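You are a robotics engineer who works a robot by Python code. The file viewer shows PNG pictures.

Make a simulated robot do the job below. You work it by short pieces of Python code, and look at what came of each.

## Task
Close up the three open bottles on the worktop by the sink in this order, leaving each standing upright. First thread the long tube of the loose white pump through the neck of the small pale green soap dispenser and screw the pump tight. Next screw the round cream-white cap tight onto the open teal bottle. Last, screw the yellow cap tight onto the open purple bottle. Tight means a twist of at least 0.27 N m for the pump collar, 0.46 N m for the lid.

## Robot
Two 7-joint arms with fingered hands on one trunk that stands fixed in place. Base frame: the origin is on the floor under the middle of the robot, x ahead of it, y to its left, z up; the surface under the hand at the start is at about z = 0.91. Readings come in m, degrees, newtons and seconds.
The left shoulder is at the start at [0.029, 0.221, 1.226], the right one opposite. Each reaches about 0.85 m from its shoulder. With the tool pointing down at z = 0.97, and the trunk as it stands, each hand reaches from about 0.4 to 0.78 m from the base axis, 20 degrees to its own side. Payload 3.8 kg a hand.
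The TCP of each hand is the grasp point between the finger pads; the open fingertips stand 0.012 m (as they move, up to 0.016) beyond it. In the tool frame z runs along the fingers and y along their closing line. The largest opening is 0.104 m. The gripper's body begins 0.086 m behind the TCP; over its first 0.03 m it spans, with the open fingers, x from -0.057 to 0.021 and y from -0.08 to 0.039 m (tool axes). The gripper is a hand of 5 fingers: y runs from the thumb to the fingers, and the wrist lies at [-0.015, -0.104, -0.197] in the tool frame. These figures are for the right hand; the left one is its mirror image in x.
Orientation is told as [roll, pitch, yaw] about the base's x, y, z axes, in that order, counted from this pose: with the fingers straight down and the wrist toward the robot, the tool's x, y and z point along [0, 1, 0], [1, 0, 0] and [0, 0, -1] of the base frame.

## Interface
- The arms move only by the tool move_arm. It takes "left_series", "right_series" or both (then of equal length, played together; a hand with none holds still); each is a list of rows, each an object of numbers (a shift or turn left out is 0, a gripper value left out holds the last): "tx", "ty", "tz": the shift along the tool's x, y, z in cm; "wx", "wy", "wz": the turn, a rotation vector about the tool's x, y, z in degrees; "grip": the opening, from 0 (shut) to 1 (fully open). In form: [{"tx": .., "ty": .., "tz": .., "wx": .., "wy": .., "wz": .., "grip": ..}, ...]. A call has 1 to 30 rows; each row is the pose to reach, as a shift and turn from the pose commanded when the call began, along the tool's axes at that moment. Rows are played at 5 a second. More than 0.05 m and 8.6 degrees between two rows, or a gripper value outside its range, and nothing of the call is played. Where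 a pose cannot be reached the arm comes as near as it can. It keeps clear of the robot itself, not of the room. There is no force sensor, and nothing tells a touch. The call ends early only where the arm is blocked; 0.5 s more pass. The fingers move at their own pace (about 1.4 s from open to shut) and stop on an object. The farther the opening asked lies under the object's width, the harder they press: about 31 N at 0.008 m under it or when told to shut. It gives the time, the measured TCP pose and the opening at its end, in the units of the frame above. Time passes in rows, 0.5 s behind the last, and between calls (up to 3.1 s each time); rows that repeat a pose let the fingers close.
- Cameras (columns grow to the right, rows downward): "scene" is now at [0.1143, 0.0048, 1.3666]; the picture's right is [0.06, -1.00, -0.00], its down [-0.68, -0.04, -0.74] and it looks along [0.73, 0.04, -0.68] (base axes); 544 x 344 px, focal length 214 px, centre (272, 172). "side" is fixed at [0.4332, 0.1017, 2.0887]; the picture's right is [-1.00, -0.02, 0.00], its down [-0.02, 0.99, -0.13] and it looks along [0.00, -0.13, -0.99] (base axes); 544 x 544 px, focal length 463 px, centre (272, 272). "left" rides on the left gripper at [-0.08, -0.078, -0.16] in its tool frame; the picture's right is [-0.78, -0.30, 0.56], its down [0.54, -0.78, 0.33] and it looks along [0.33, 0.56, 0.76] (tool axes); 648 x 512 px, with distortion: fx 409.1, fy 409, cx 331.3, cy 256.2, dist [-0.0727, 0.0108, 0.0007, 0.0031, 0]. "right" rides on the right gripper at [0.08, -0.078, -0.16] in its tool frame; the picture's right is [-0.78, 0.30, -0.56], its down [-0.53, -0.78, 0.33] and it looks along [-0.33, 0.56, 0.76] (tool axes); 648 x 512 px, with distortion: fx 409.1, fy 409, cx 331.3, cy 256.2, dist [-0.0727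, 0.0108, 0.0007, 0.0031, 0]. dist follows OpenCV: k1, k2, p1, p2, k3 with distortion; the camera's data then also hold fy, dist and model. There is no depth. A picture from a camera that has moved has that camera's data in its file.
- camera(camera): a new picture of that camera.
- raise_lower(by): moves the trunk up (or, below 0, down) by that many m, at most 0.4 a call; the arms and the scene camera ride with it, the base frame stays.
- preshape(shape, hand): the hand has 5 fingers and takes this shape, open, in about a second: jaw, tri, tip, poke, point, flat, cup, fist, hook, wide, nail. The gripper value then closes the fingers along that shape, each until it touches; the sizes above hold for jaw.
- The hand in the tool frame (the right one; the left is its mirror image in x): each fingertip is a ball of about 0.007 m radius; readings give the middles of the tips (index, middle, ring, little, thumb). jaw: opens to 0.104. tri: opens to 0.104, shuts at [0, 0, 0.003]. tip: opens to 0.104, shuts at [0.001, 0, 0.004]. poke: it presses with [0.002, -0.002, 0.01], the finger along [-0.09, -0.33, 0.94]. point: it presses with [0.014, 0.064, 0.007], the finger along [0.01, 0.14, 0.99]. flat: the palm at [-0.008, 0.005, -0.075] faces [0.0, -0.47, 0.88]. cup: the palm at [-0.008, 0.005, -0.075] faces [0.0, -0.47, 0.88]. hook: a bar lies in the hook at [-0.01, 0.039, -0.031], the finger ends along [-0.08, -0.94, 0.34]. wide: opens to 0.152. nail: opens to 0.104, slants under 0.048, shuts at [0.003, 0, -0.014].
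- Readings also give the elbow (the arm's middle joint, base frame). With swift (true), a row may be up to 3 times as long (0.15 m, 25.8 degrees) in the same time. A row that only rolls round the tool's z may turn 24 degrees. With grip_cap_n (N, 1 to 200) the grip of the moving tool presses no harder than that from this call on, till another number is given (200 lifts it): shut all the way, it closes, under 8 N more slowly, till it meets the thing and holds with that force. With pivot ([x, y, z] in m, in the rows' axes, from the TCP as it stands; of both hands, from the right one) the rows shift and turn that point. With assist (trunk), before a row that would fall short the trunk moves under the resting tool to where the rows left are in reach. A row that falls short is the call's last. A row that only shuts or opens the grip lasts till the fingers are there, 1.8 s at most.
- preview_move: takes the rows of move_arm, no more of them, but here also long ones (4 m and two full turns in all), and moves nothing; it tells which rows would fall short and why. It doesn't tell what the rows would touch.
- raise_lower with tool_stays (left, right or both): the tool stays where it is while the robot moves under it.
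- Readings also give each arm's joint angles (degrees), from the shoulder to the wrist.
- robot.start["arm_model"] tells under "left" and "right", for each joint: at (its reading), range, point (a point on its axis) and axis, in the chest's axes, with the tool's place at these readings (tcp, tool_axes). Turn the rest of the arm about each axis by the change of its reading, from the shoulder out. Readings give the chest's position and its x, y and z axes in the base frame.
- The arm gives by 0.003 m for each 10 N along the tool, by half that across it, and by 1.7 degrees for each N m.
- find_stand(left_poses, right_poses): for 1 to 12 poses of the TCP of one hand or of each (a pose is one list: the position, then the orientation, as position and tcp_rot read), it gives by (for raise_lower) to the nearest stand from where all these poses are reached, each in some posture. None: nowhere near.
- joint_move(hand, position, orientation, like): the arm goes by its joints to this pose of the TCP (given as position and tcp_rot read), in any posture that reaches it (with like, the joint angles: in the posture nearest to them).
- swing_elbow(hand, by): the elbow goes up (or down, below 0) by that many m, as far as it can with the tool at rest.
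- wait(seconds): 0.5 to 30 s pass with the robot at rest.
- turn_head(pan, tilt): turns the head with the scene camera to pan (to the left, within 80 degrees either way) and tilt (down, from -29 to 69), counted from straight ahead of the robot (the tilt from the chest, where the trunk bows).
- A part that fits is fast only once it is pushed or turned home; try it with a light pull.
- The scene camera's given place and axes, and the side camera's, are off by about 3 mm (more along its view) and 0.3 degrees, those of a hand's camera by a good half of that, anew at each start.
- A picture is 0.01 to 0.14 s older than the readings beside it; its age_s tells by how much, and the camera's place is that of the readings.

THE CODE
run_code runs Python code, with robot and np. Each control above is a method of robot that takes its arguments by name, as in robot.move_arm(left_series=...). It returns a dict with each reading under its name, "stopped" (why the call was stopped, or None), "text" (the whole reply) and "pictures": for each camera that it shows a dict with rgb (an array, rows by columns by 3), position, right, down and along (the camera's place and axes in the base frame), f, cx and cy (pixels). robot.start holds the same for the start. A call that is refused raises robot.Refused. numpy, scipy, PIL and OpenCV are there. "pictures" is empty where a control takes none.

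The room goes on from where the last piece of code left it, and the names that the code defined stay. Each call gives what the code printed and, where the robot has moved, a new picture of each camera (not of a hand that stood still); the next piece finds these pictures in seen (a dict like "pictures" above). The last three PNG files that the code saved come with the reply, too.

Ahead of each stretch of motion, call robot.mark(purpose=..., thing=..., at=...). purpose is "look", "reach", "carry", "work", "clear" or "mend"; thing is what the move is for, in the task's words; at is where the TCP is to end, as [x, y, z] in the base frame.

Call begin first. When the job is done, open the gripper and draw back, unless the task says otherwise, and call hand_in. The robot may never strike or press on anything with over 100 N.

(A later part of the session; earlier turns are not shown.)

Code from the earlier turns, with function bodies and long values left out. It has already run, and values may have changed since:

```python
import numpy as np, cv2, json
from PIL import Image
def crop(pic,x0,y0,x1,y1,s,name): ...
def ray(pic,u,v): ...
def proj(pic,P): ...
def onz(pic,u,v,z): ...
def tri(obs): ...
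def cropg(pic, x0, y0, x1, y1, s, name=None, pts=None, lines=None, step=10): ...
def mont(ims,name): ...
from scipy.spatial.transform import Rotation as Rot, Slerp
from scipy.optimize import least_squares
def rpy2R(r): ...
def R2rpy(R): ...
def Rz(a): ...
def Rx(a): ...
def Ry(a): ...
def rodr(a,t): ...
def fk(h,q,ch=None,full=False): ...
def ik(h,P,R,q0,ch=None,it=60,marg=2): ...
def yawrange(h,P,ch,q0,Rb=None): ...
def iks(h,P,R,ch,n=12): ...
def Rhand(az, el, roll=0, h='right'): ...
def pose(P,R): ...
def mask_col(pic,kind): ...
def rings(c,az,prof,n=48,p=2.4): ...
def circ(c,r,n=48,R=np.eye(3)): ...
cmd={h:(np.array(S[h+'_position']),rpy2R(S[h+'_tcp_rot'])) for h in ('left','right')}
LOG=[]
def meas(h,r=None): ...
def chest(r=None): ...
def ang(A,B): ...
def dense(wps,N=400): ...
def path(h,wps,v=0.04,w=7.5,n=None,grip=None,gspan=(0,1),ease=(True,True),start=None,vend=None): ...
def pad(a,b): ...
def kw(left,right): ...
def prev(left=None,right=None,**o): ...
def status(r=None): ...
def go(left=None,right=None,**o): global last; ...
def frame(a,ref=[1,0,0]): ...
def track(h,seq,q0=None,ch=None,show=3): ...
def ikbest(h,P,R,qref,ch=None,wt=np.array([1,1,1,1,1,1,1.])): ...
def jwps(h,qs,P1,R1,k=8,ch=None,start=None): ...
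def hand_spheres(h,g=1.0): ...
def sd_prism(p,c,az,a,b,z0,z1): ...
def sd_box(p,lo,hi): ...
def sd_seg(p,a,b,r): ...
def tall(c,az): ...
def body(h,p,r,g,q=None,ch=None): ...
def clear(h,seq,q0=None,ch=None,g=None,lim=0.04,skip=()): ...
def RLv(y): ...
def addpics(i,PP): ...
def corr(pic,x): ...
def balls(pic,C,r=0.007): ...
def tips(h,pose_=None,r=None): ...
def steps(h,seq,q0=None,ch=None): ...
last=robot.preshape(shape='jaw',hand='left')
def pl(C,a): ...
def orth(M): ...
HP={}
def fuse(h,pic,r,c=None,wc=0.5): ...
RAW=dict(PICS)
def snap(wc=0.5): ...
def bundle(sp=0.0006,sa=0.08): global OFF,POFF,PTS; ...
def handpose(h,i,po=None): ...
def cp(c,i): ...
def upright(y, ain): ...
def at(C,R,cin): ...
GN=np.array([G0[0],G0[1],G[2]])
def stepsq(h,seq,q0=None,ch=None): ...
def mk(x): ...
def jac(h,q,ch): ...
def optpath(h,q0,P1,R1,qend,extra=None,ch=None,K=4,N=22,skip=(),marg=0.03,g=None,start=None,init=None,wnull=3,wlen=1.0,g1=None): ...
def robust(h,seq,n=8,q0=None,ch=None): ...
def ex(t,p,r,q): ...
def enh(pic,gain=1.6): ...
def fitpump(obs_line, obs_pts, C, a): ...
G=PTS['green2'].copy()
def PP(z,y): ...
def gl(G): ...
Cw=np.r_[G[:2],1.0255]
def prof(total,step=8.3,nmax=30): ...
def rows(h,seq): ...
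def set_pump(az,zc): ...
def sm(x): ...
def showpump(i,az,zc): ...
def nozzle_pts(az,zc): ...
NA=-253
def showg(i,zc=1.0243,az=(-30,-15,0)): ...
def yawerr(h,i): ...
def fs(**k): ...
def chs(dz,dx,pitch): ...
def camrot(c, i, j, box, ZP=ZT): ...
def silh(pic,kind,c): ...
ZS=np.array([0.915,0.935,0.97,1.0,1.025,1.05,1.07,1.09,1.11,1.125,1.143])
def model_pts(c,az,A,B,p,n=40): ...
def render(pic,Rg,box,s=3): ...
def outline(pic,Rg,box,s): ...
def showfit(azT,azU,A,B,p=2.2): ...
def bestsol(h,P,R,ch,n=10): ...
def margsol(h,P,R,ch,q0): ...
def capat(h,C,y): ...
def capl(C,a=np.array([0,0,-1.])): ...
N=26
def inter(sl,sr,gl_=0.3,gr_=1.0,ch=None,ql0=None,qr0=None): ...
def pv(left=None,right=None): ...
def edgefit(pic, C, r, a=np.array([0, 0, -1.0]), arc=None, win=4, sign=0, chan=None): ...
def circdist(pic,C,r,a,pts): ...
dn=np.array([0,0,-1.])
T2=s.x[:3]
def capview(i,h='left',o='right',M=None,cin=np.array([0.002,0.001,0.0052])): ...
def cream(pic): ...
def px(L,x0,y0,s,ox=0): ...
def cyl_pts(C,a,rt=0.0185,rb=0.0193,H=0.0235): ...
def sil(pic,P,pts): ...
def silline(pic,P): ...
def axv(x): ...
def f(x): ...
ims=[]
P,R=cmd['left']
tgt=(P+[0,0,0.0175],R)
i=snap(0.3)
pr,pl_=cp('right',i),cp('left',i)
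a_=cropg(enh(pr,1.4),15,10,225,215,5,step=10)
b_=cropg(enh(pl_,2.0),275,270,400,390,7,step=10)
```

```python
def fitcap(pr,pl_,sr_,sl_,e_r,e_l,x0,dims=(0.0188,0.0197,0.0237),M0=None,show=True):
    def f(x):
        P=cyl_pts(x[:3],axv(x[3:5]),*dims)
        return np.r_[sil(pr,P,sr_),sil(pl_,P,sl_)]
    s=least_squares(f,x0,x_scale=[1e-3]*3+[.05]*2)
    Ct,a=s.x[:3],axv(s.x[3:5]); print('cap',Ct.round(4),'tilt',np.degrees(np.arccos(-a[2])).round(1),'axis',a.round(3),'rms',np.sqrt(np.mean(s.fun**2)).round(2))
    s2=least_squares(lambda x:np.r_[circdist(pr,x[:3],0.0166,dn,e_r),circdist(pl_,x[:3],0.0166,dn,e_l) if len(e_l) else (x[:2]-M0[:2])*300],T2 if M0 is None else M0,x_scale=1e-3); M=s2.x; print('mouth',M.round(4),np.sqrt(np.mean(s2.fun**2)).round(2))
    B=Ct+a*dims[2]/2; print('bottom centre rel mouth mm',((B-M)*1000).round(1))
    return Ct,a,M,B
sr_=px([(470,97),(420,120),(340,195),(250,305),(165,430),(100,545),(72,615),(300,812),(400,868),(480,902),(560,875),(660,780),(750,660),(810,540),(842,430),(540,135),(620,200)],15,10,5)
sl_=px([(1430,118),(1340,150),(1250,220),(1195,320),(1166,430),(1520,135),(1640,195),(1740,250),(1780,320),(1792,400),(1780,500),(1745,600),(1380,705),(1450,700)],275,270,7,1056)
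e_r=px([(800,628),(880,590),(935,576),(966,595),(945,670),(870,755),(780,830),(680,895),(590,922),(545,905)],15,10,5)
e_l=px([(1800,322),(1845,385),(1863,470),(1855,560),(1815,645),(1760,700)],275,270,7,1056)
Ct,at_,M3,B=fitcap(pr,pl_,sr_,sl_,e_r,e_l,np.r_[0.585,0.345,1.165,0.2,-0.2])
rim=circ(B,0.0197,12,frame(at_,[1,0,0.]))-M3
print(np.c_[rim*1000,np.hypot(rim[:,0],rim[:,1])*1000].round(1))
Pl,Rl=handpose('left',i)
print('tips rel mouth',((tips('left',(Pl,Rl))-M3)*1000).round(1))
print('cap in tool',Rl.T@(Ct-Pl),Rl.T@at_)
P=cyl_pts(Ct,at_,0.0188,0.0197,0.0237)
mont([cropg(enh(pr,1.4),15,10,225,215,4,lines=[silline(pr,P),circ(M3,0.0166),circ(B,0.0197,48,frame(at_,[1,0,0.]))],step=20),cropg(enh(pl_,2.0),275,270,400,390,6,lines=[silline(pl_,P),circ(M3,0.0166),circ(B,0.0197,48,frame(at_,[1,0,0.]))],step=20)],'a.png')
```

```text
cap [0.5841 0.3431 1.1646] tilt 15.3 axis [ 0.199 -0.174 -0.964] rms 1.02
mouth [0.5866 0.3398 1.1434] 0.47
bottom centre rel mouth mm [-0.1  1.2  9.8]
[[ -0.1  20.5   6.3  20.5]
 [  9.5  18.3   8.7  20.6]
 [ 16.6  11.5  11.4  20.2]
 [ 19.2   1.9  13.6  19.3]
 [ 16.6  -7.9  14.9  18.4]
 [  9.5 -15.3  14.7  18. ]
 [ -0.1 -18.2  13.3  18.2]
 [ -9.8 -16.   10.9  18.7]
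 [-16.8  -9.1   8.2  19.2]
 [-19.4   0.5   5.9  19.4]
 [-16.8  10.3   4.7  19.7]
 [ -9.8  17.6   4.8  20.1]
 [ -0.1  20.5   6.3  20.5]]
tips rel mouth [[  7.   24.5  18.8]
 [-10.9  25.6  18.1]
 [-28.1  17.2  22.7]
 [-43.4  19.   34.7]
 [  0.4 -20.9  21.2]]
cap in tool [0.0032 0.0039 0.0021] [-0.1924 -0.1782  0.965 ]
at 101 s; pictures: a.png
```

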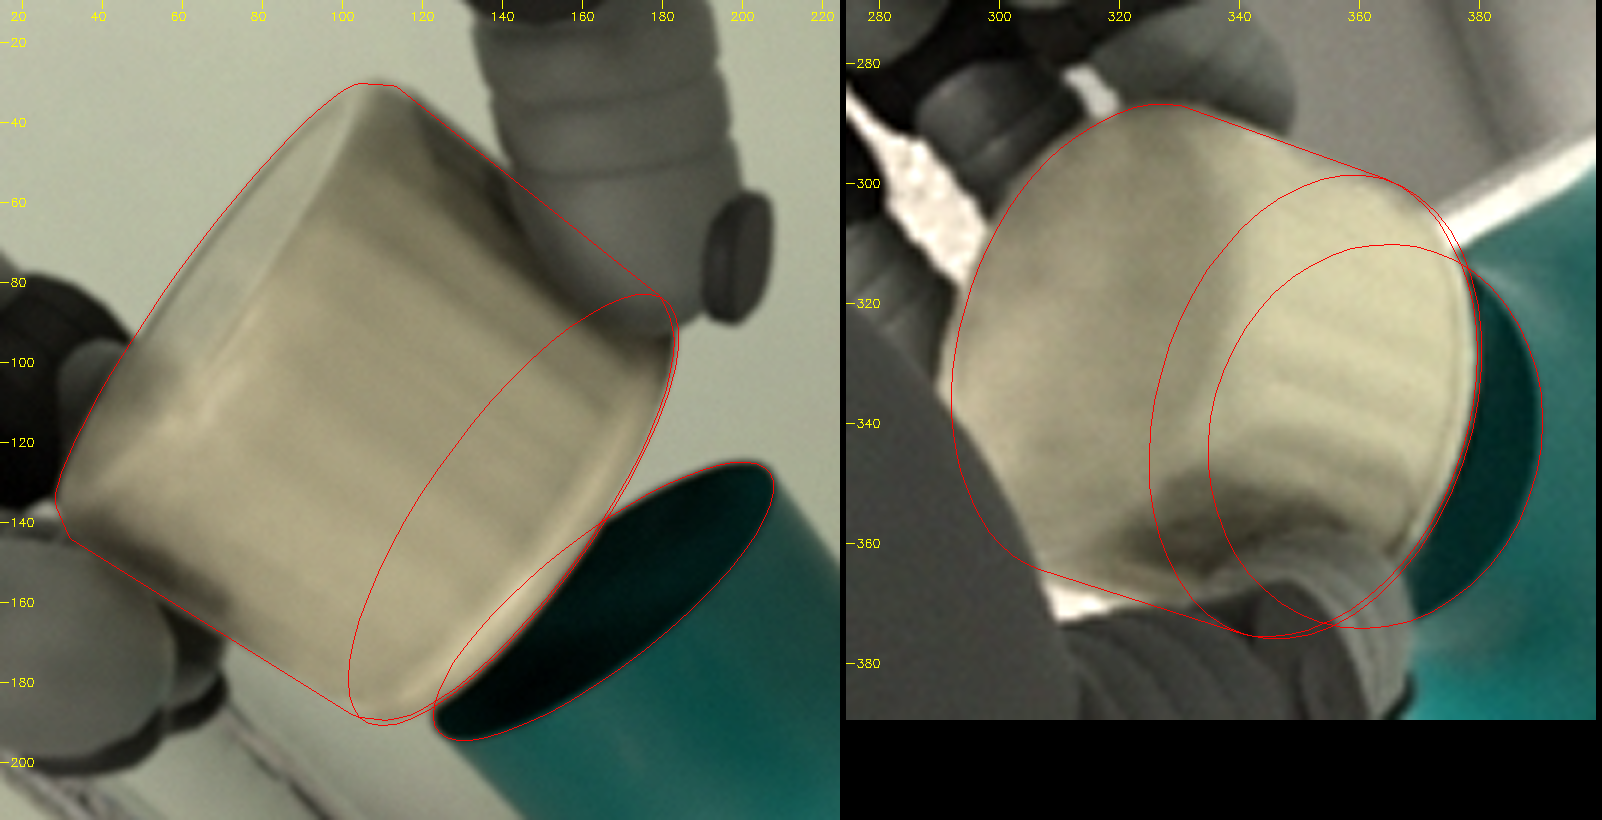

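```python
def rotabout(pose_,piv,rv,d=(0,0,0)):
    Rw=Rot.from_rotvec(rv).as_matrix(); P,R=pose_; return (piv+Rw@(P-piv)+np.array(d),Rw@R)
k_=np.cross(at_,dn); k_/=np.linalg.norm(k_)
uh=np.array([0,0,1.])-at_*(at_[2]); uh/=np.linalg.norm(uh); Hp=B+0.0166*uh
print(k_,uh,Hp-M3)
c0=cmd['left']; 
wps=[rotabout(c0,Hp-[0,0,0.002],k_*np.radians(11*t),np.array([0.0002,-0.0016,-0.0012])*min(1,1.6*t)) for t in (0.25,0.5,0.75,1)]
sl=path('left',wps,n=8)
print(wps[-1][0],R2rpy(wps[-1][1]))
inter(sl,[(*cmd['right'],None)],0.27,0.4); print(pv(sl,None))
```

```text
[0.6589 0.7522 0.    ] [ 0.7255 -0.6355  0.2644] [ 0.0119 -0.0094  0.0142]
[0.5899 0.3353 1.1666] [ 8.0628 -7.5076 91.4701]
hand to hand (0.065, 7, 'forearm', 'cam') steps 2.0 1.0 err 0.0001 0.0001 [ 115.   22. -113.   48.   73. -115.  101.] [  84.  -21. -100.   49. -162.   45.  -25.]
['every row is in reach']
at 101 s; pictures: scene, side
```

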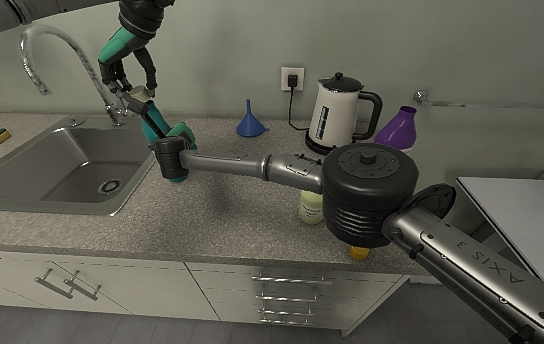

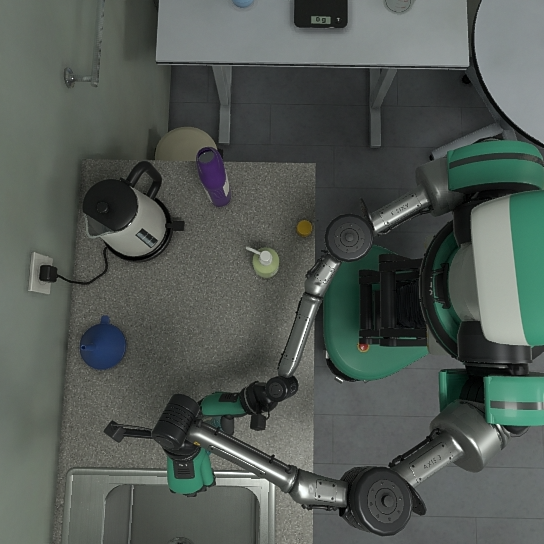

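```python
robot.mark(purpose='mend',thing='cream-white cap',at=wps[-1][0].round(3).tolist())
go(left=sl)
print(last['left_fingertips'])
i=snap(0.3)
pr,pl_=cp('right',i),cp('left',i)
a_=cropg(enh(pr,1.4),15,10,225,215,5,step=10)
b_=cropg(enh(pl_,2.0),275,270,400,390,7,step=10)
mont([a_,b_],'a.png')
```

```text
t 103.9 stopped None chest [-0.0106, 0.0011, 1.2308] [0.9979, 0.0, -0.0642]
left [0.5902 0.3345 1.1663] [7.9, -7.5, 91.7] open 0.0326 err mm [ 0.3 -0.8 -0.3] deg [-0.   -0.16  0.21] q [114.5, 22.8, -111.4, 48.7, 71.9, -115.5, 101.6] elbow [0.2931, 0.3116, 1.3209]
right [0.5808 0.3343 1.0419] [62.1, -0.1, -23.4] open 0.0515 err mm [-1.1  0.3  1.9] deg [ 0.05 -0.13  0.1 ] q [84.2, -20.9, -99.6, 50.6, -162.5, 45.8, -24.6] elbow [0.286, -0.0864, 1.1832]
left joints allow a turn about the tool's z of: [160.0, -10.0]
[[-0.007, 0.0248, 0.0045], [0.0108, 0.0266, 0.0051], [0.0283, 0.0187, 0.0006], [0.0435, 0.021, -0.0114], [-0.0004, -0.0206, 0.0016]]
snap 29 {'left': array([-0. ,  0.2, -0.8]), 'right': array([-0.6,  0.1,  1.1])}
at 104 s; pictures: scene, left, side, a.png
```

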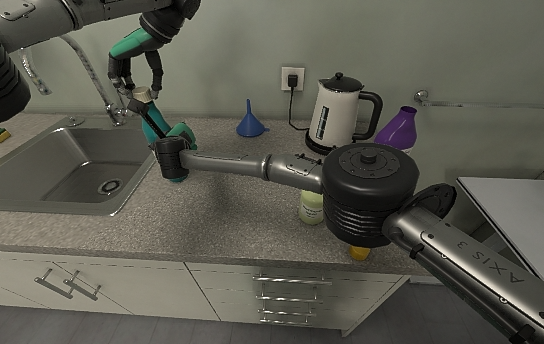

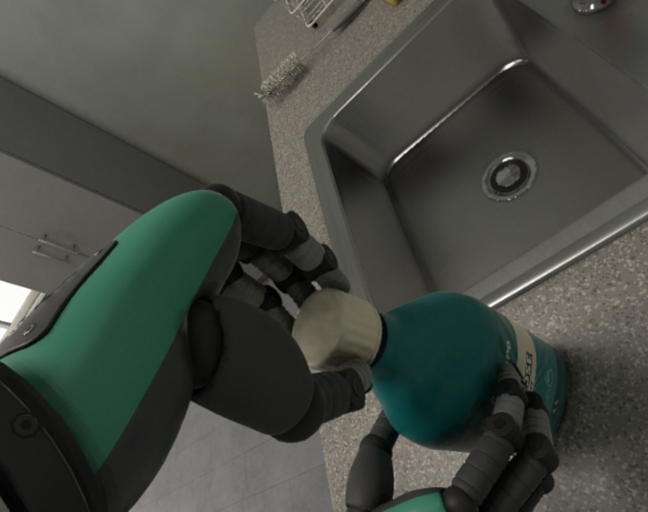

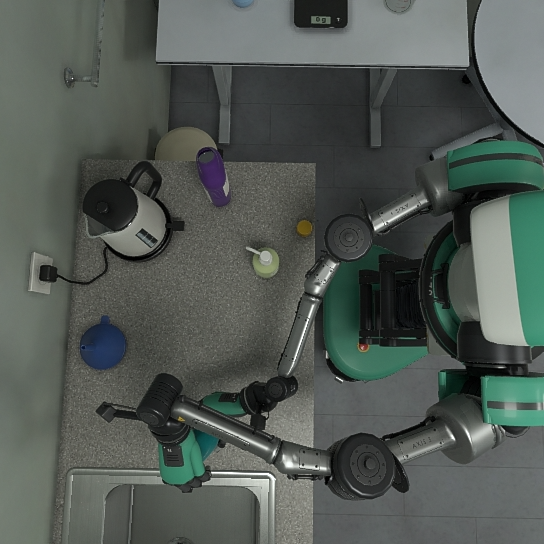

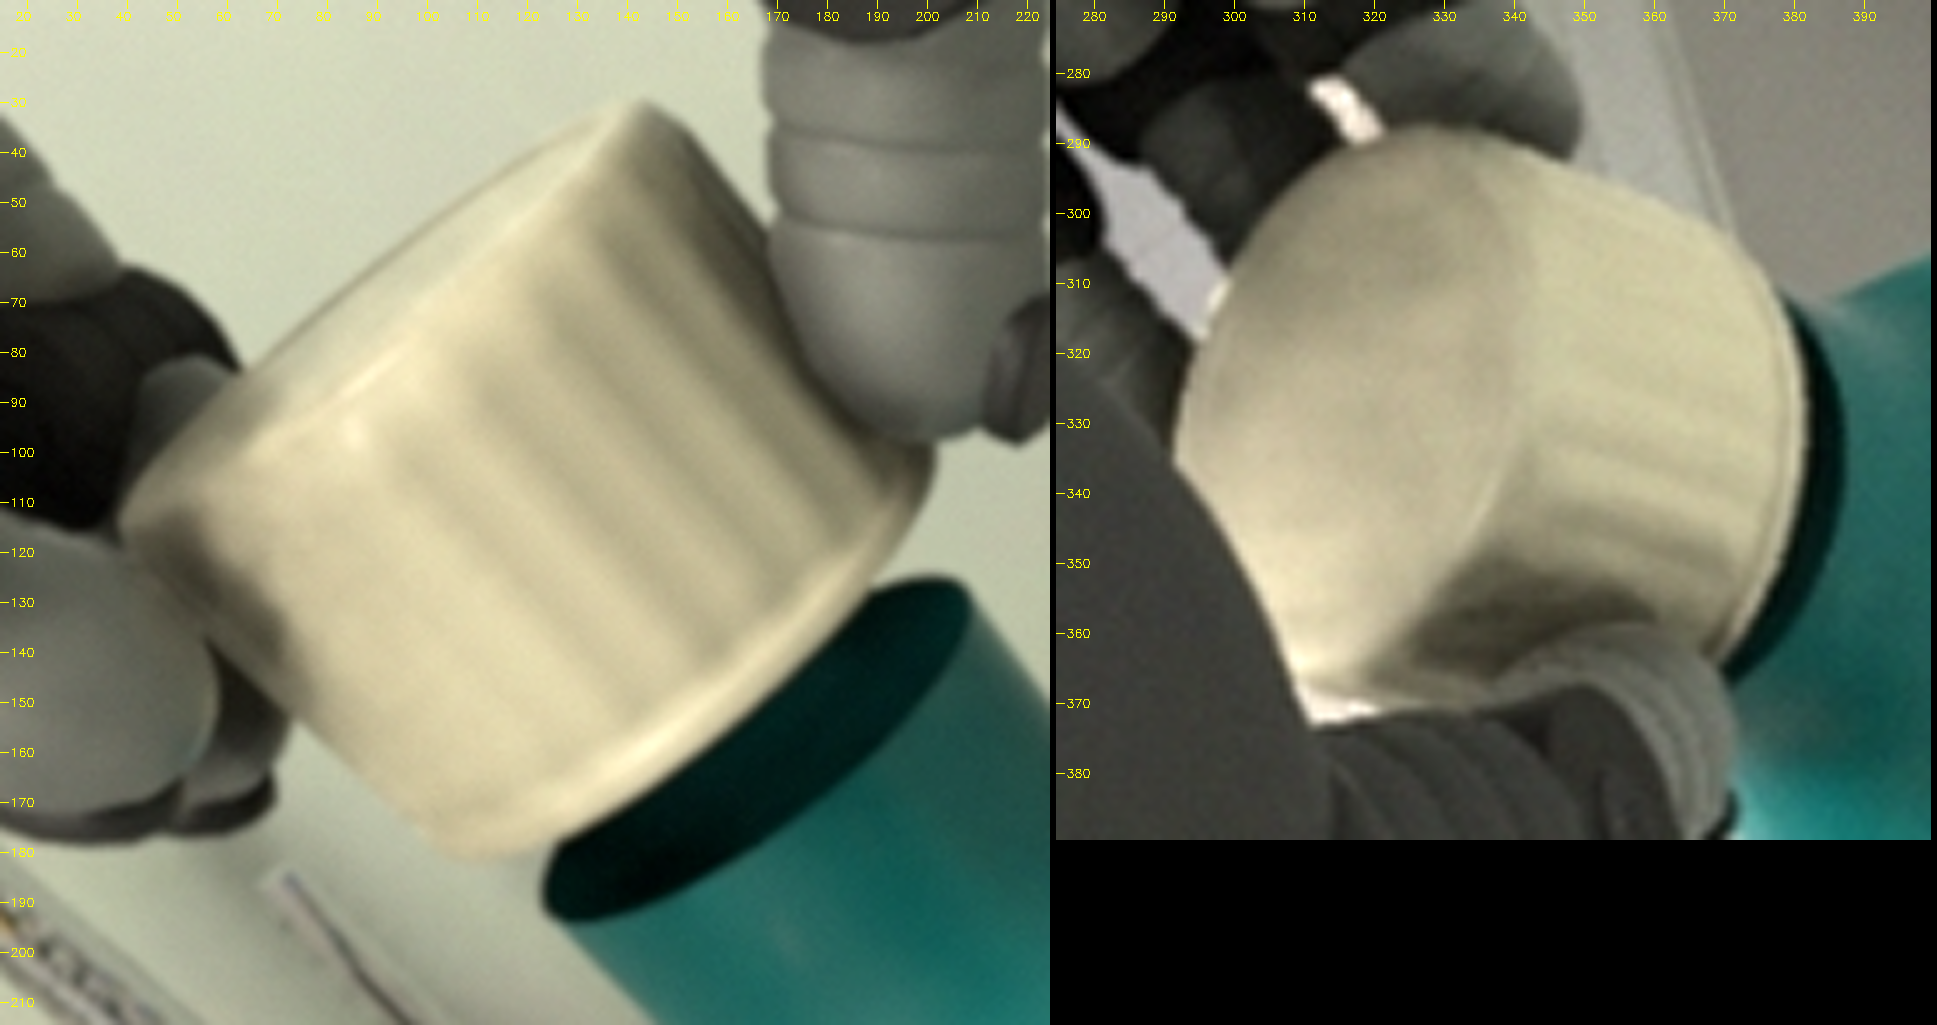

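```python
sr_=px([(640,98),(590,115),(480,180),(370,265),(245,372),(160,455),(118,520),(320,742),(400,815),(480,862),(560,838),(680,765),(790,680),(870,595),(920,520),(937,455),(700,142),(755,215)],15,10,5)
sl_=px([(1440,122),(1350,150),(1260,222),(1205,325),(1174,440),(1530,140),(1640,185),(1725,228),(1785,305),(1807,400),(1795,510),(1760,605),(1400,712),(1460,712)],275,270,7,1056)
e_r=px([(890,587),(935,576),(966,595),(945,670),(870,755),(780,830),(680,895),(590,922),(545,905),(548,860)],15,10,5)
e_l=px([(1805,310),(1835,370),(1847,450),(1835,530),(1800,610),(1755,665)],275,270,7,1056)
Ct,at_,M3,B=fitcap(pr,pl_,sr_,sl_,e_r,e_l,np.r_[0.585,0.341,1.165,0.05,-0.05])
rim=circ(B,0.0197,8,frame(at_,[1,0,0.]))-M3
print(np.c_[rim*1000,np.hypot(rim[:,0],rim[:,1])*1000].round(1))
Pl,Rl=handpose('left',i)
print('tips rel mouth',((tips('left',(Pl,Rl))-M3)*1000).round(1))
print('cap in tool',Rl.T@(Ct-Pl),Rl.T@at_)
P=cyl_pts(Ct,at_,0.0188,0.0197,0.0237)
mont([cropg(enh(pr,1.2),15,10,225,215,4,lines=[silline(pr,P),circ(M3,0.0166),circ(B,0.0197,48,frame(at_,[1,0,0.]))],step=20),cropg(enh(pl_,1.7),275,270,400,390,6,lines=[silline(pl_,P),circ(M3,0.0166),circ(B,0.0197,48,frame(at_,[1,0,0.]))],step=20)],'a.png')
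```

```text
cap [0.5868 0.339  1.1638] tilt 3.0 axis [ 0.052 -0.006 -0.999] rms 1.01
mouth [0.5871 0.3397 1.144 ] 0.37
bottom centre rel mouth mm [ 0.4 -0.8  8. ]
[[  0.4  18.9   7.8  18.9]
 [ 14.3  13.1   8.6  19.4]
 [ 20.   -0.8   9.   20. ]
 [ 14.3 -14.7   8.8  20.5]
 [  0.4 -20.5   8.1  20.5]
 [-13.6 -14.7   7.3  20. ]
 [-19.3  -0.8   6.9  19.3]
 [-13.6  13.1   7.2  18.9]
 [  0.4  18.9   7.8  18.9]]
tips rel mouth [[  8.4  21.2  19.6]
 [ -9.3  22.3  21.6]
 [-25.8  13.1  27.4]
 [-39.2  13.1  41.6]
 [  3.6 -24.4  17.4]]
cap in tool [0.0027 0.0033 0.0027] [-0.1884 -0.1382  0.9723]
at 104 s; pictures: a.png
```

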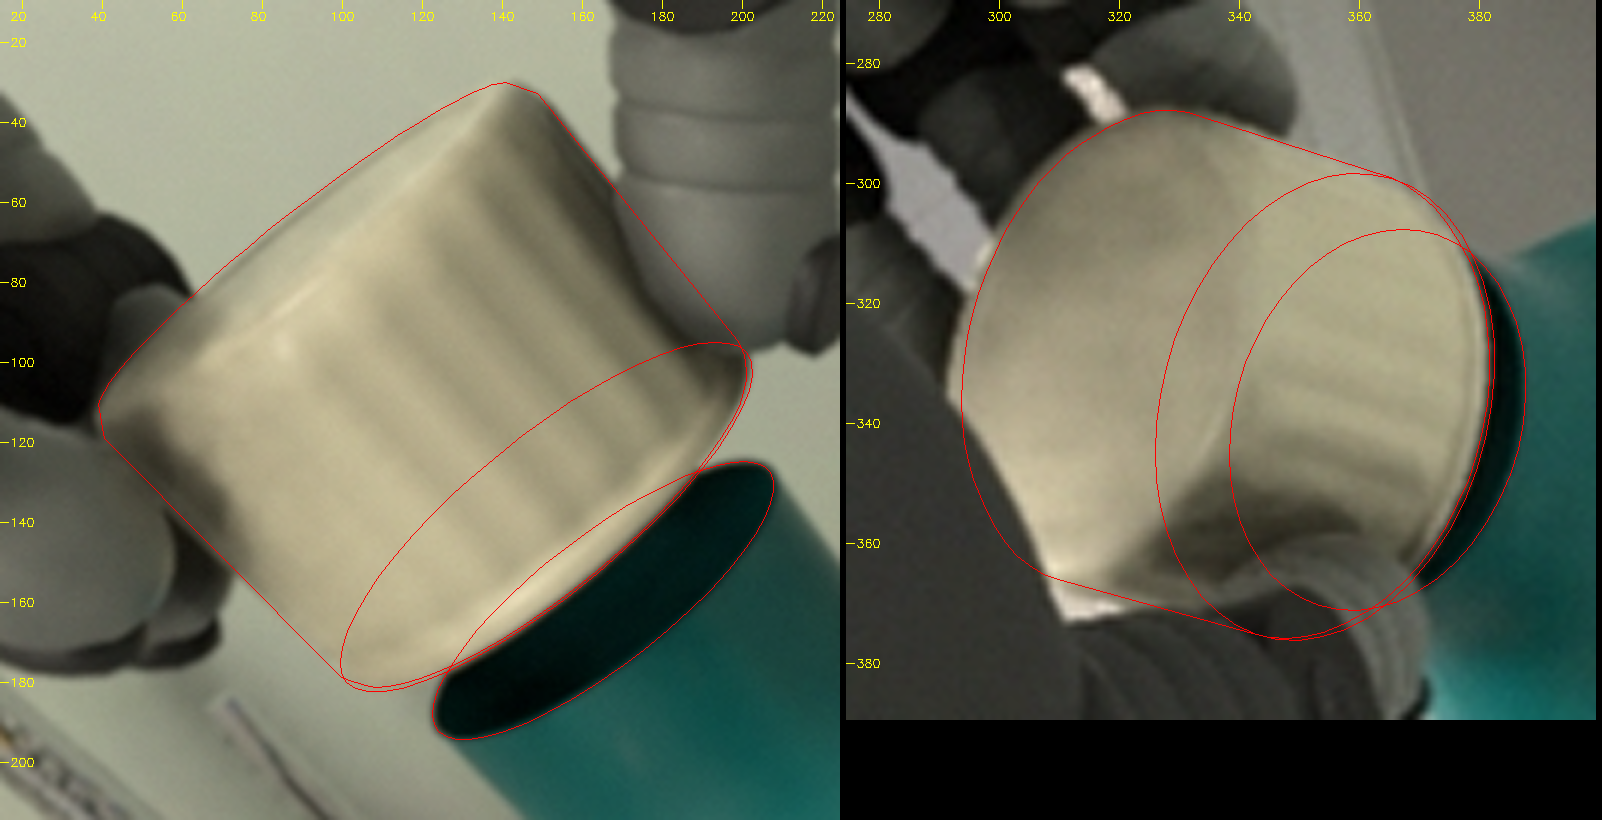

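```python
k_=np.cross(at_,dn); ang=np.arcsin(np.linalg.norm(k_)); k_/=np.linalg.norm(k_)
c0=cmd['left']
tgt=rotabout(c0,B,k_*ang*0.9,[-0.0002,0.0005,-0.0055])
robot.mark(purpose='carry',thing='cream-white cap',at=tgt[0].round(3).tolist())
go(left=path('left',[tgt],n=5))
print(last['left_fingertips'])
i=snap(0.3)
pr,pl_=cp('right',i),cp('left',i)
a_=cropg(enh(pr,1.2),15,10,225,215,5,step=10)
b_=cropg(enh(pl_,1.7),275,270,400,390,7,step=10)
mont([a_,b_],'a.png')
```

```text
Traceback (most recent call last):
  File "code88", line 5, in <module>
    go(left=path('left',[tgt],n=5))
            ~~~~^^^^^^^^^^^^^^^^^^
  File "code9", line 24, in path
    P,R=dense([start or cmd[h]]+list(wps))
        ~~~~~^^^^^^^^^^^^^^^^^^^^^^^^^^^^^
  File "code9", line 13, in dense
    d=[max(np.linalg.norm(Ps[i+1]-Ps[i])/0.04,ang(wps[i][1],wps[i+1][1])/8,1e-3) for i in range(len(wps)-1)]
                                              ~~~^^^^^^^^^^^^^^^^^^^^^^^
TypeError: 'numpy.float64' object is not callable
at 104 s; pictures: none, as the robot has not moved
```

```python
def ang(A_,B_): return float(np.degrees(Rot.from_matrix(A_.T@B_).magnitude()))
go(left=path('left',[tgt],n=5))
print(last['left_fingertips'])
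i=snap(0.3)
pr,pl_=cp('right',i),cp('left',i)
a_=cropg(enh(pr,1.2),15,10,225,215,5,step=10)
b_=cropg(enh(pl_,1.7),275,270,400,390,7,step=10)
mont([a_,b_],'a.png')
```

```text
t 105.2 stopped None chest [-0.0105, 0.0011, 1.2308] [0.9979, 0.0, -0.0642]
left [0.5901 0.3368 1.1601] [10.7, -7.6, 91.1] open 0.0326 err mm [-0.3  1.1 -0.8] deg [-0.3  -0.06 -0.02] q [113.1, 20.6, -111.9, 44.3, 71.7, -115.9, 98.0] elbow [0.2952, 0.299, 1.3132]
right [0.5808 0.3344 1.0419] [62.1, -0.1, -23.4] open 0.0515 err mm [-1.1  0.4  1.9] deg [ 0.05 -0.13  0.1 ] q [84.2, -20.9, -99.6, 50.5, -162.5, 45.8, -24.6] elbow [0.286, -0.0864, 1.1832]
left joints allow a turn about the tool's z of: [150.0, -10.0]
[[-0.007, 0.0248, 0.0045], [0.0108, 0.0266, 0.0051], [0.0283, 0.0187, 0.0006], [0.0435, 0.021, -0.0114], [0.001, -0.021, 0.0027]]
snap 30 {'left': array([-0.5,  0.7, -0.7]), 'right': array([-0.7,  0.1,  1.1])}
at 105 s; pictures: scene, left, side, a.png
```

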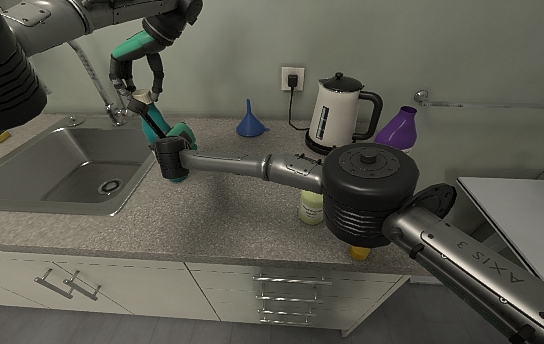

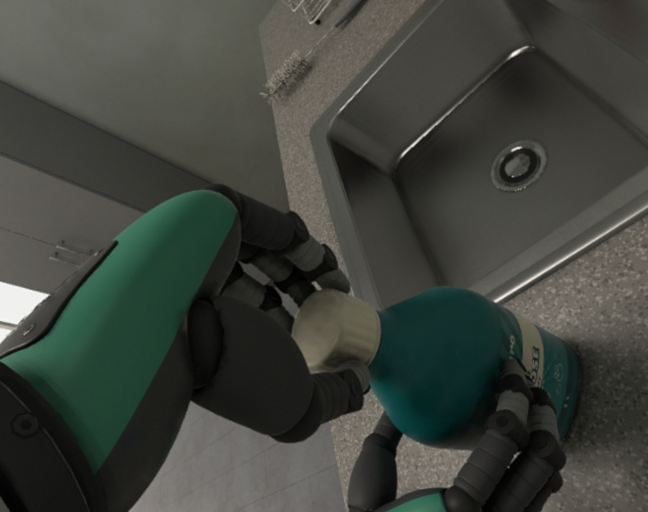

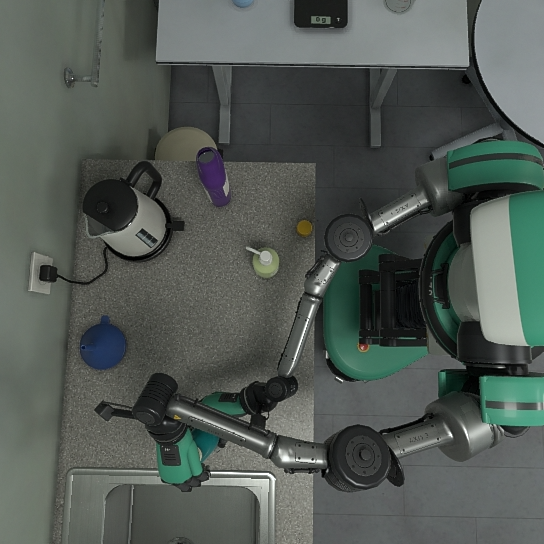

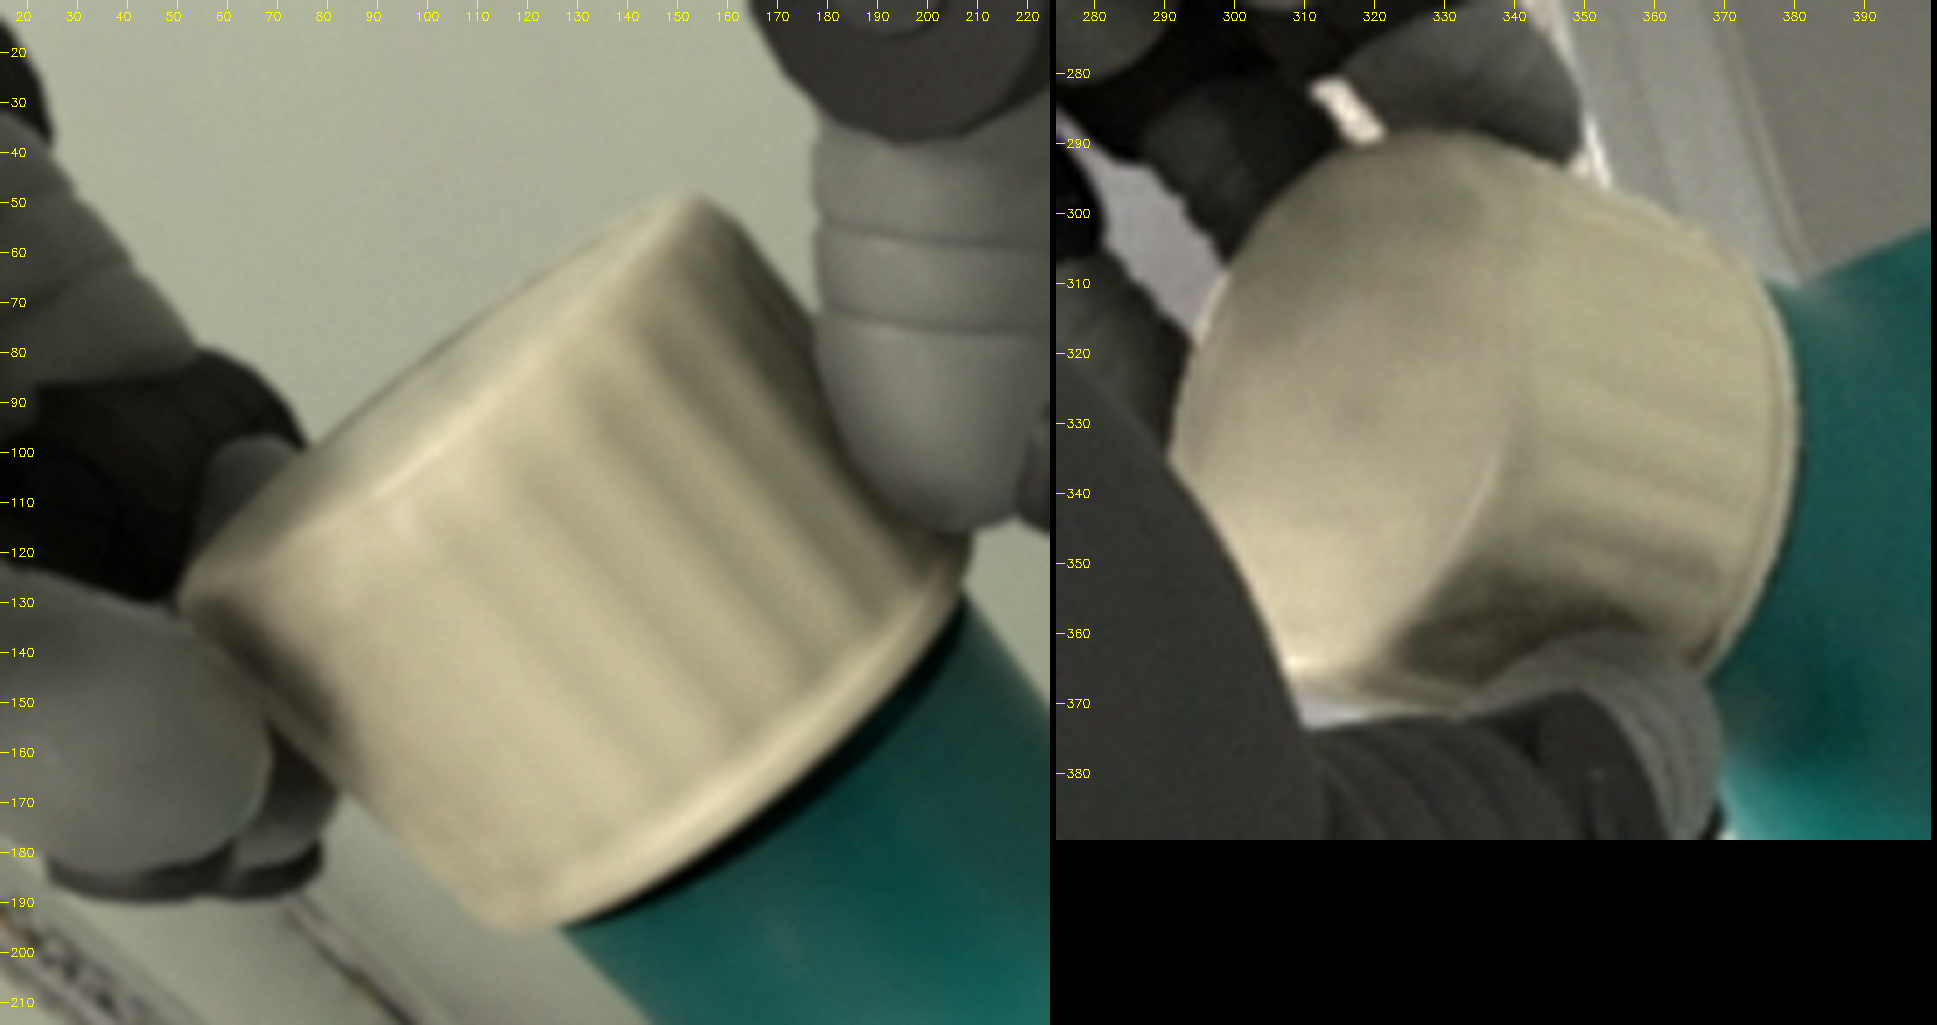

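```python
sr_=px([(690,195),(640,212),(530,282),(420,360),(305,445),(215,535),(178,600),(350,800),(430,878),(505,932),(600,912),(720,845),(840,750),(920,665),(965,585),(973,545),(750,240),(800,305)],15,10,5)
sl_=px([(1440,128),(1350,155),(1260,222),(1200,325),(1170,440),(1530,145),(1640,197),(1720,238),(1778,310),(1799,410),(1788,510),(1752,610),(1400,712),(1460,716)],275,270,7,1056)
e_r=px([(962,625),(945,670),(870,757),(780,833),(680,897),(590,927)],15,10,5)
Ct,at_,M4,B=fitcap(pr,pl_,sr_,sl_,e_r,[],np.r_[0.585,0.341,1.16,0.0,0.0],M0=M3)
Pl,Rl=handpose('left',i)
print('cap in tool',Rl.T@(Ct-Pl),Rl.T@at_)
cin_t=Rl.T@(Ct-Pl)
c0=cmd['left']; print('cap by cmd',c0[0]+c0[1]@cin_t)
AX=np.array([0.5868,0.3393,1.15])
def turnseq(c0,AX,total,dz0,dz1,step=8.3,g=None,nin=3):
    fr=prof(total,step); out=[]
    for k,f in enumerate(fr):
        dz=dz0*min(1,(k+1)/nin)+(dz1-dz0)*f
        p,r=rotabout(c0,AX,np.radians(total*f)*np.array([0,0,1.]),[0,0,dz]); out.append((p,r,g))
    return out
sl=turnseq(c0,AX,-165,-0.004,-0.005)
Q,e=stepsq('left',sl); print(Q.round(0)[::2],e)
clear('left',sl,g=0.27,skip=('teal',)); inter(sl,[(*cmd['right'],None)],0.27,0.4); robust('left',sl); print(pv(sl,None))
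```

```text
cap [0.5861 0.3399 1.1587] tilt 0.6 axis [ 0.01   0.003 -1.   ] rms 0.9
mouth [0.5873 0.3403 1.1437] 0.18
bottom centre rel mouth mm [-1.  -0.3  3.1]
cap in tool [0.0033 0.0033 0.0027] [-0.1953 -0.1316  0.9719]
cap by cmd [0.5866 0.3392 1.1594]
[[ 113.   21. -112.   44.   72. -116.   98.]
 [ 116.   25. -113.   55.   71. -113.   97.]
 [ 119.   34. -113.   71.   68. -105.   91.]
 [ 122.   42. -113.   83.   65.  -96.   82.]
 [ 124.   50. -112.   92.   63.  -86.   71.]
 [ 125.   57. -112.   98.   64.  -75.   56.]
 [ 125.   64. -110.  100.   69.  -65.   38.]
 [ 123.   68. -109.   97.   81.  -56.   15.]
 [ 121.   69. -106.   92.   98.  -53.  -13.]
 [ 117.   67. -102.   83.  116.  -57.  -41.]
 [ 112.   62.  -99.   70.  129.  -68.  -64.]
 [ 110.   58.  -97.   63.  134.  -75.  -74.]] 6.335831337984422e-05
left clearances {} q end [ 113.   58. -102.   63.  136.  -74.  -75.]
hand to hand (0.041, 13, 'cam', 'cam') steps 14.0 0.0 err 0.0001 0.0 [110.  58. -97.  63. 134. -75. -74.] [  84.  -21. -100.   50. -162.   46.  -25.]
perturbed (max step, j5 end) [(14, 133), (14, 134), (14, 133), (14, 133), (14, 133), (14, 133), (14, 133), (14, 133)]
['every row is in reach']
at 105 s; pictures: scene, side
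```

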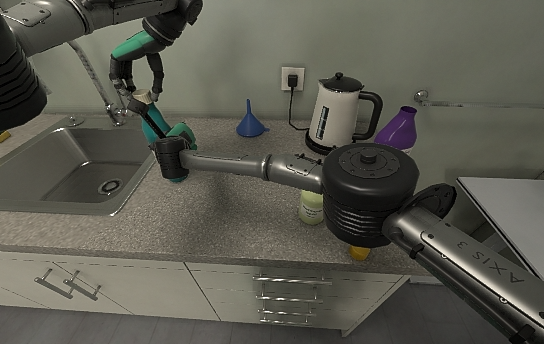

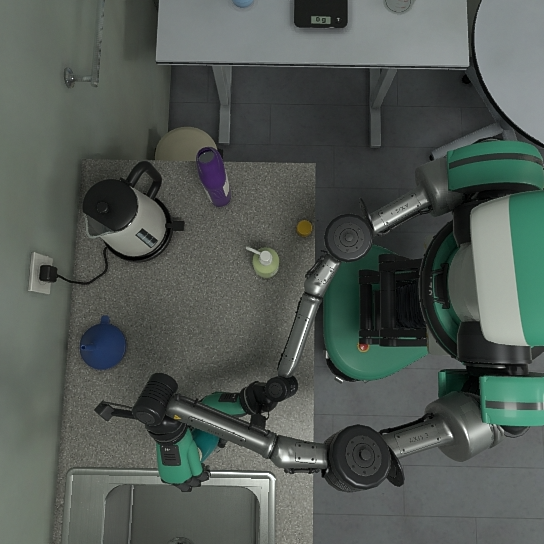

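```python
P,R=cmd['left']; tgt=(P+[0,0,-0.0042],R)
robot.mark(purpose='work',thing='cream-white cap',at=tgt[0].round(3).tolist())
go(left=path('left',[tgt],n=3))
i=snap(0.3)
mont([cropg(enh(cp('right',j),1.2),35,40,225,215,5,step=10) for j in (i-1,i)],'a.png')
```

```text
t 106.1 stopped None chest [-0.0106, 0.0011, 1.2308] [0.9979, 0.0, -0.0642]
left [0.5905 0.3365 1.1565] [10.7, -7.6, 91.1] open 0.0326 err mm [ 0.1  0.8 -0.2] deg [-0.3  -0.06 -0.02] q [112.8, 20.8, -111.8, 44.7, 71.6, -115.8, 98.5] elbow [0.299, 0.2993, 1.3096]
right [0.5808 0.3344 1.0419] [62.1, -0.1, -23.4] open 0.0514 err mm [-1.1  0.4  1.9] deg [ 0.05 -0.13  0.1 ] q [84.2, -20.9, -99.6, 50.5, -162.6, 45.8, -24.6] elbow [0.2866, -0.0922, 1.1816]
left joints allow a turn about the tool's z of: [160.0, -10.0]
snap 31 {'left': array([-0.3,  1.1, -0.6]), 'right': array([-0.6,  0.1,  1.1])}
at 106 s; pictures: scene, left, side, a.png
```

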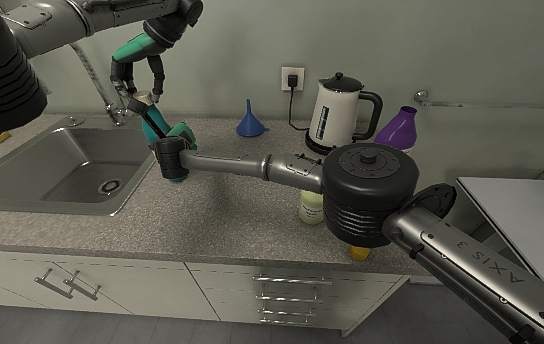

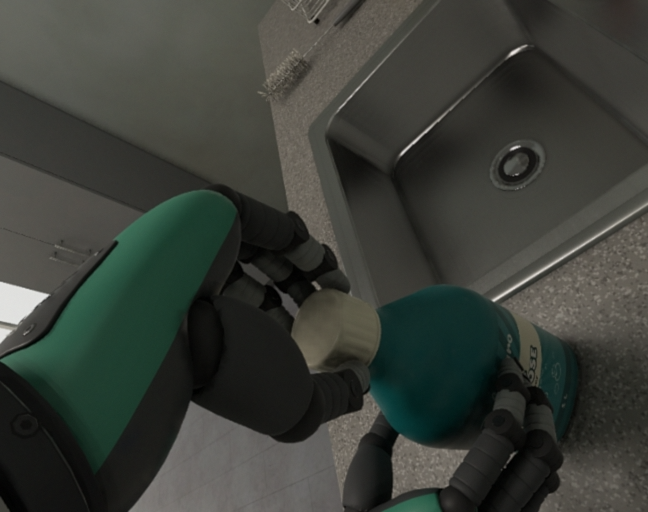

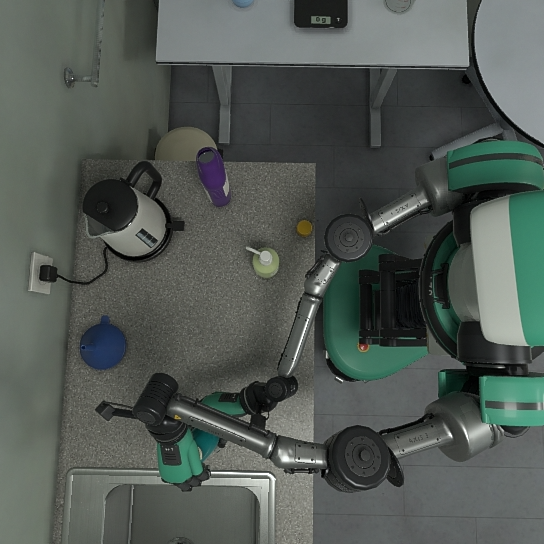

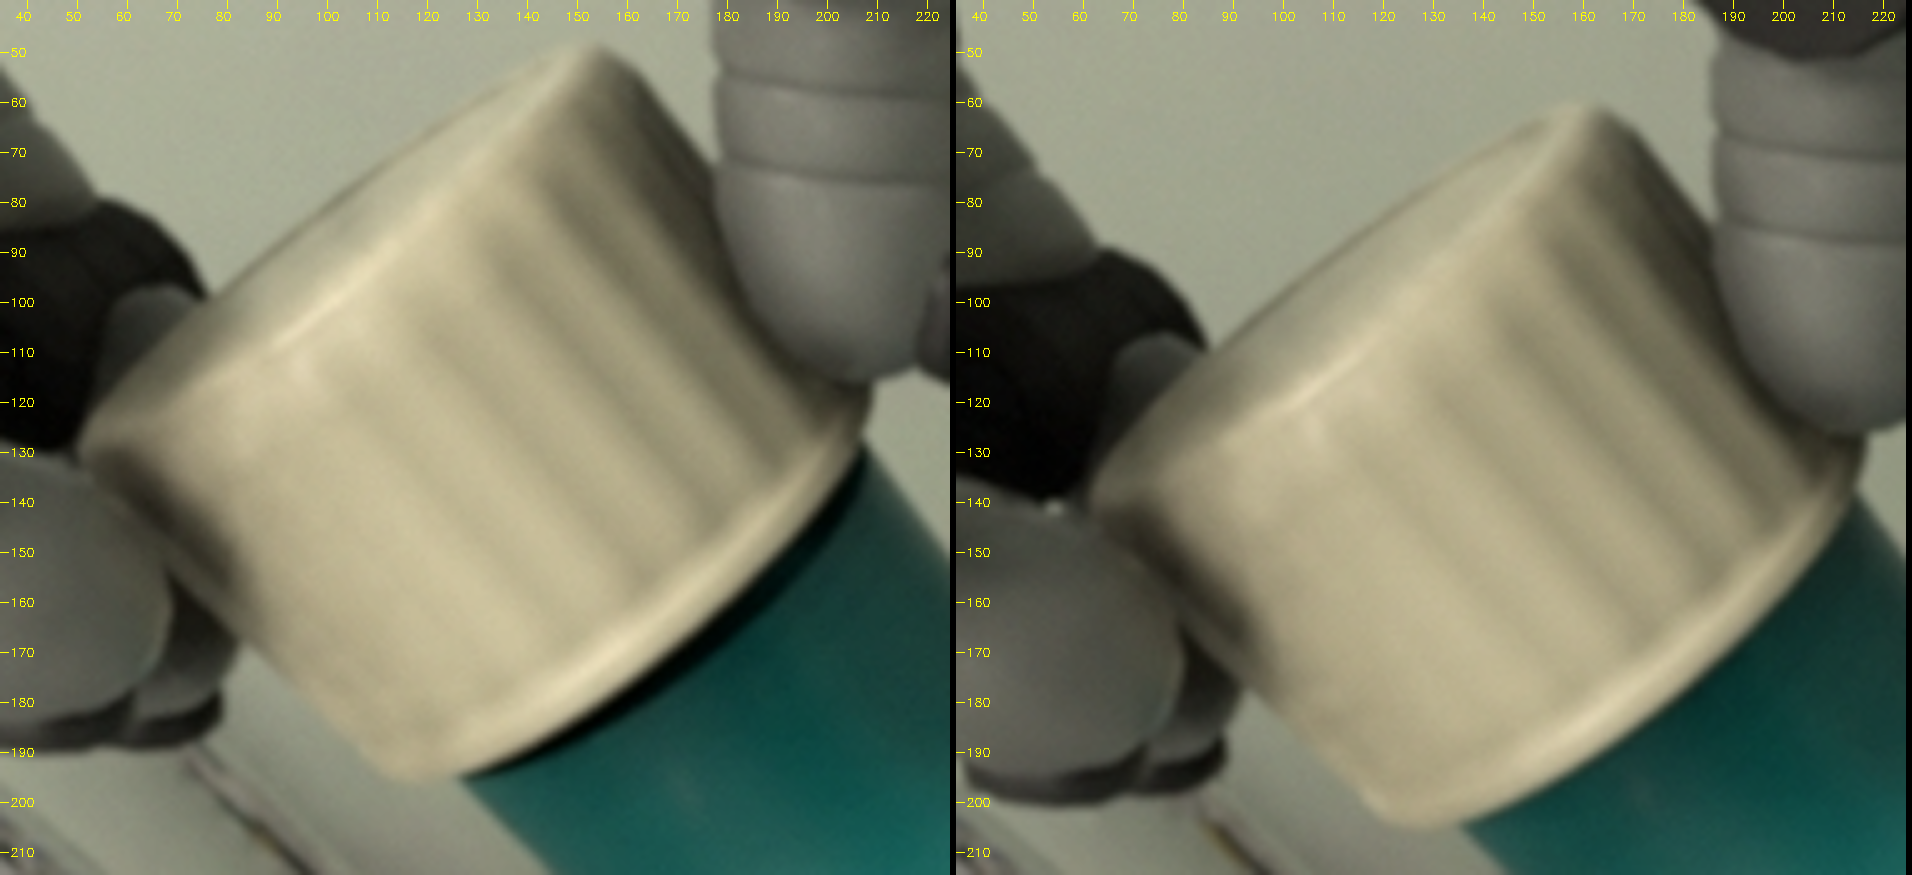

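```python
P,R=cmd['left']; tgt=(P+[0,0,-0.0042],R)
robot.mark(purpose='work',thing='cream-white cap',at=tgt[0].round(3).tolist())
go(left=path('left',[tgt],n=3))
print(last['left_fingertips'])
i=snap(0.3)
mont([cropg(enh(cp('right',j),1.2),50,50,240,230,5,step=10) for j in (i-1,i)],'a.png')
```

```text
t 107.1 stopped None chest [-0.0106, 0.001, 1.2308] [0.9979, 0.0, -0.0641]
left [0.5894 0.3376 1.1542] [10.7, -7.9, 91.1] open 0.0325 err mm [-1.   1.9  1.7] deg [ 0.   -0.06 -0.02] q [112.5, 20.8, -111.8, 44.9, 71.4, -115.7, 98.8] elbow [0.3001, 0.3003, 1.3119]
right [0.5808 0.3344 1.0419] [62.1, -0.1, -23.4] open 0.0513 err mm [-1.1  0.4  1.9] deg [ 0.05 -0.13  0.1 ] q [84.1, -20.9, -99.6, 50.5, -162.5, 45.8, -24.6] elbow [0.2869, -0.0917, 1.1822]
left joints allow a turn about the tool's z of: [160.0, -10.0]
[[-0.0069, 0.0255, 0.0043], [0.0108, 0.0266, 0.0051], [0.0283, 0.0187, 0.0006], [0.0435, 0.021, -0.0114], [0.0014, -0.0198, 0.0018]]
snap 32 {'left': array([-0.5,  1.3,  0.7]), 'right': array([-0.6,  0.1,  1. ])}
at 107 s; pictures: scene, side, a.png
```

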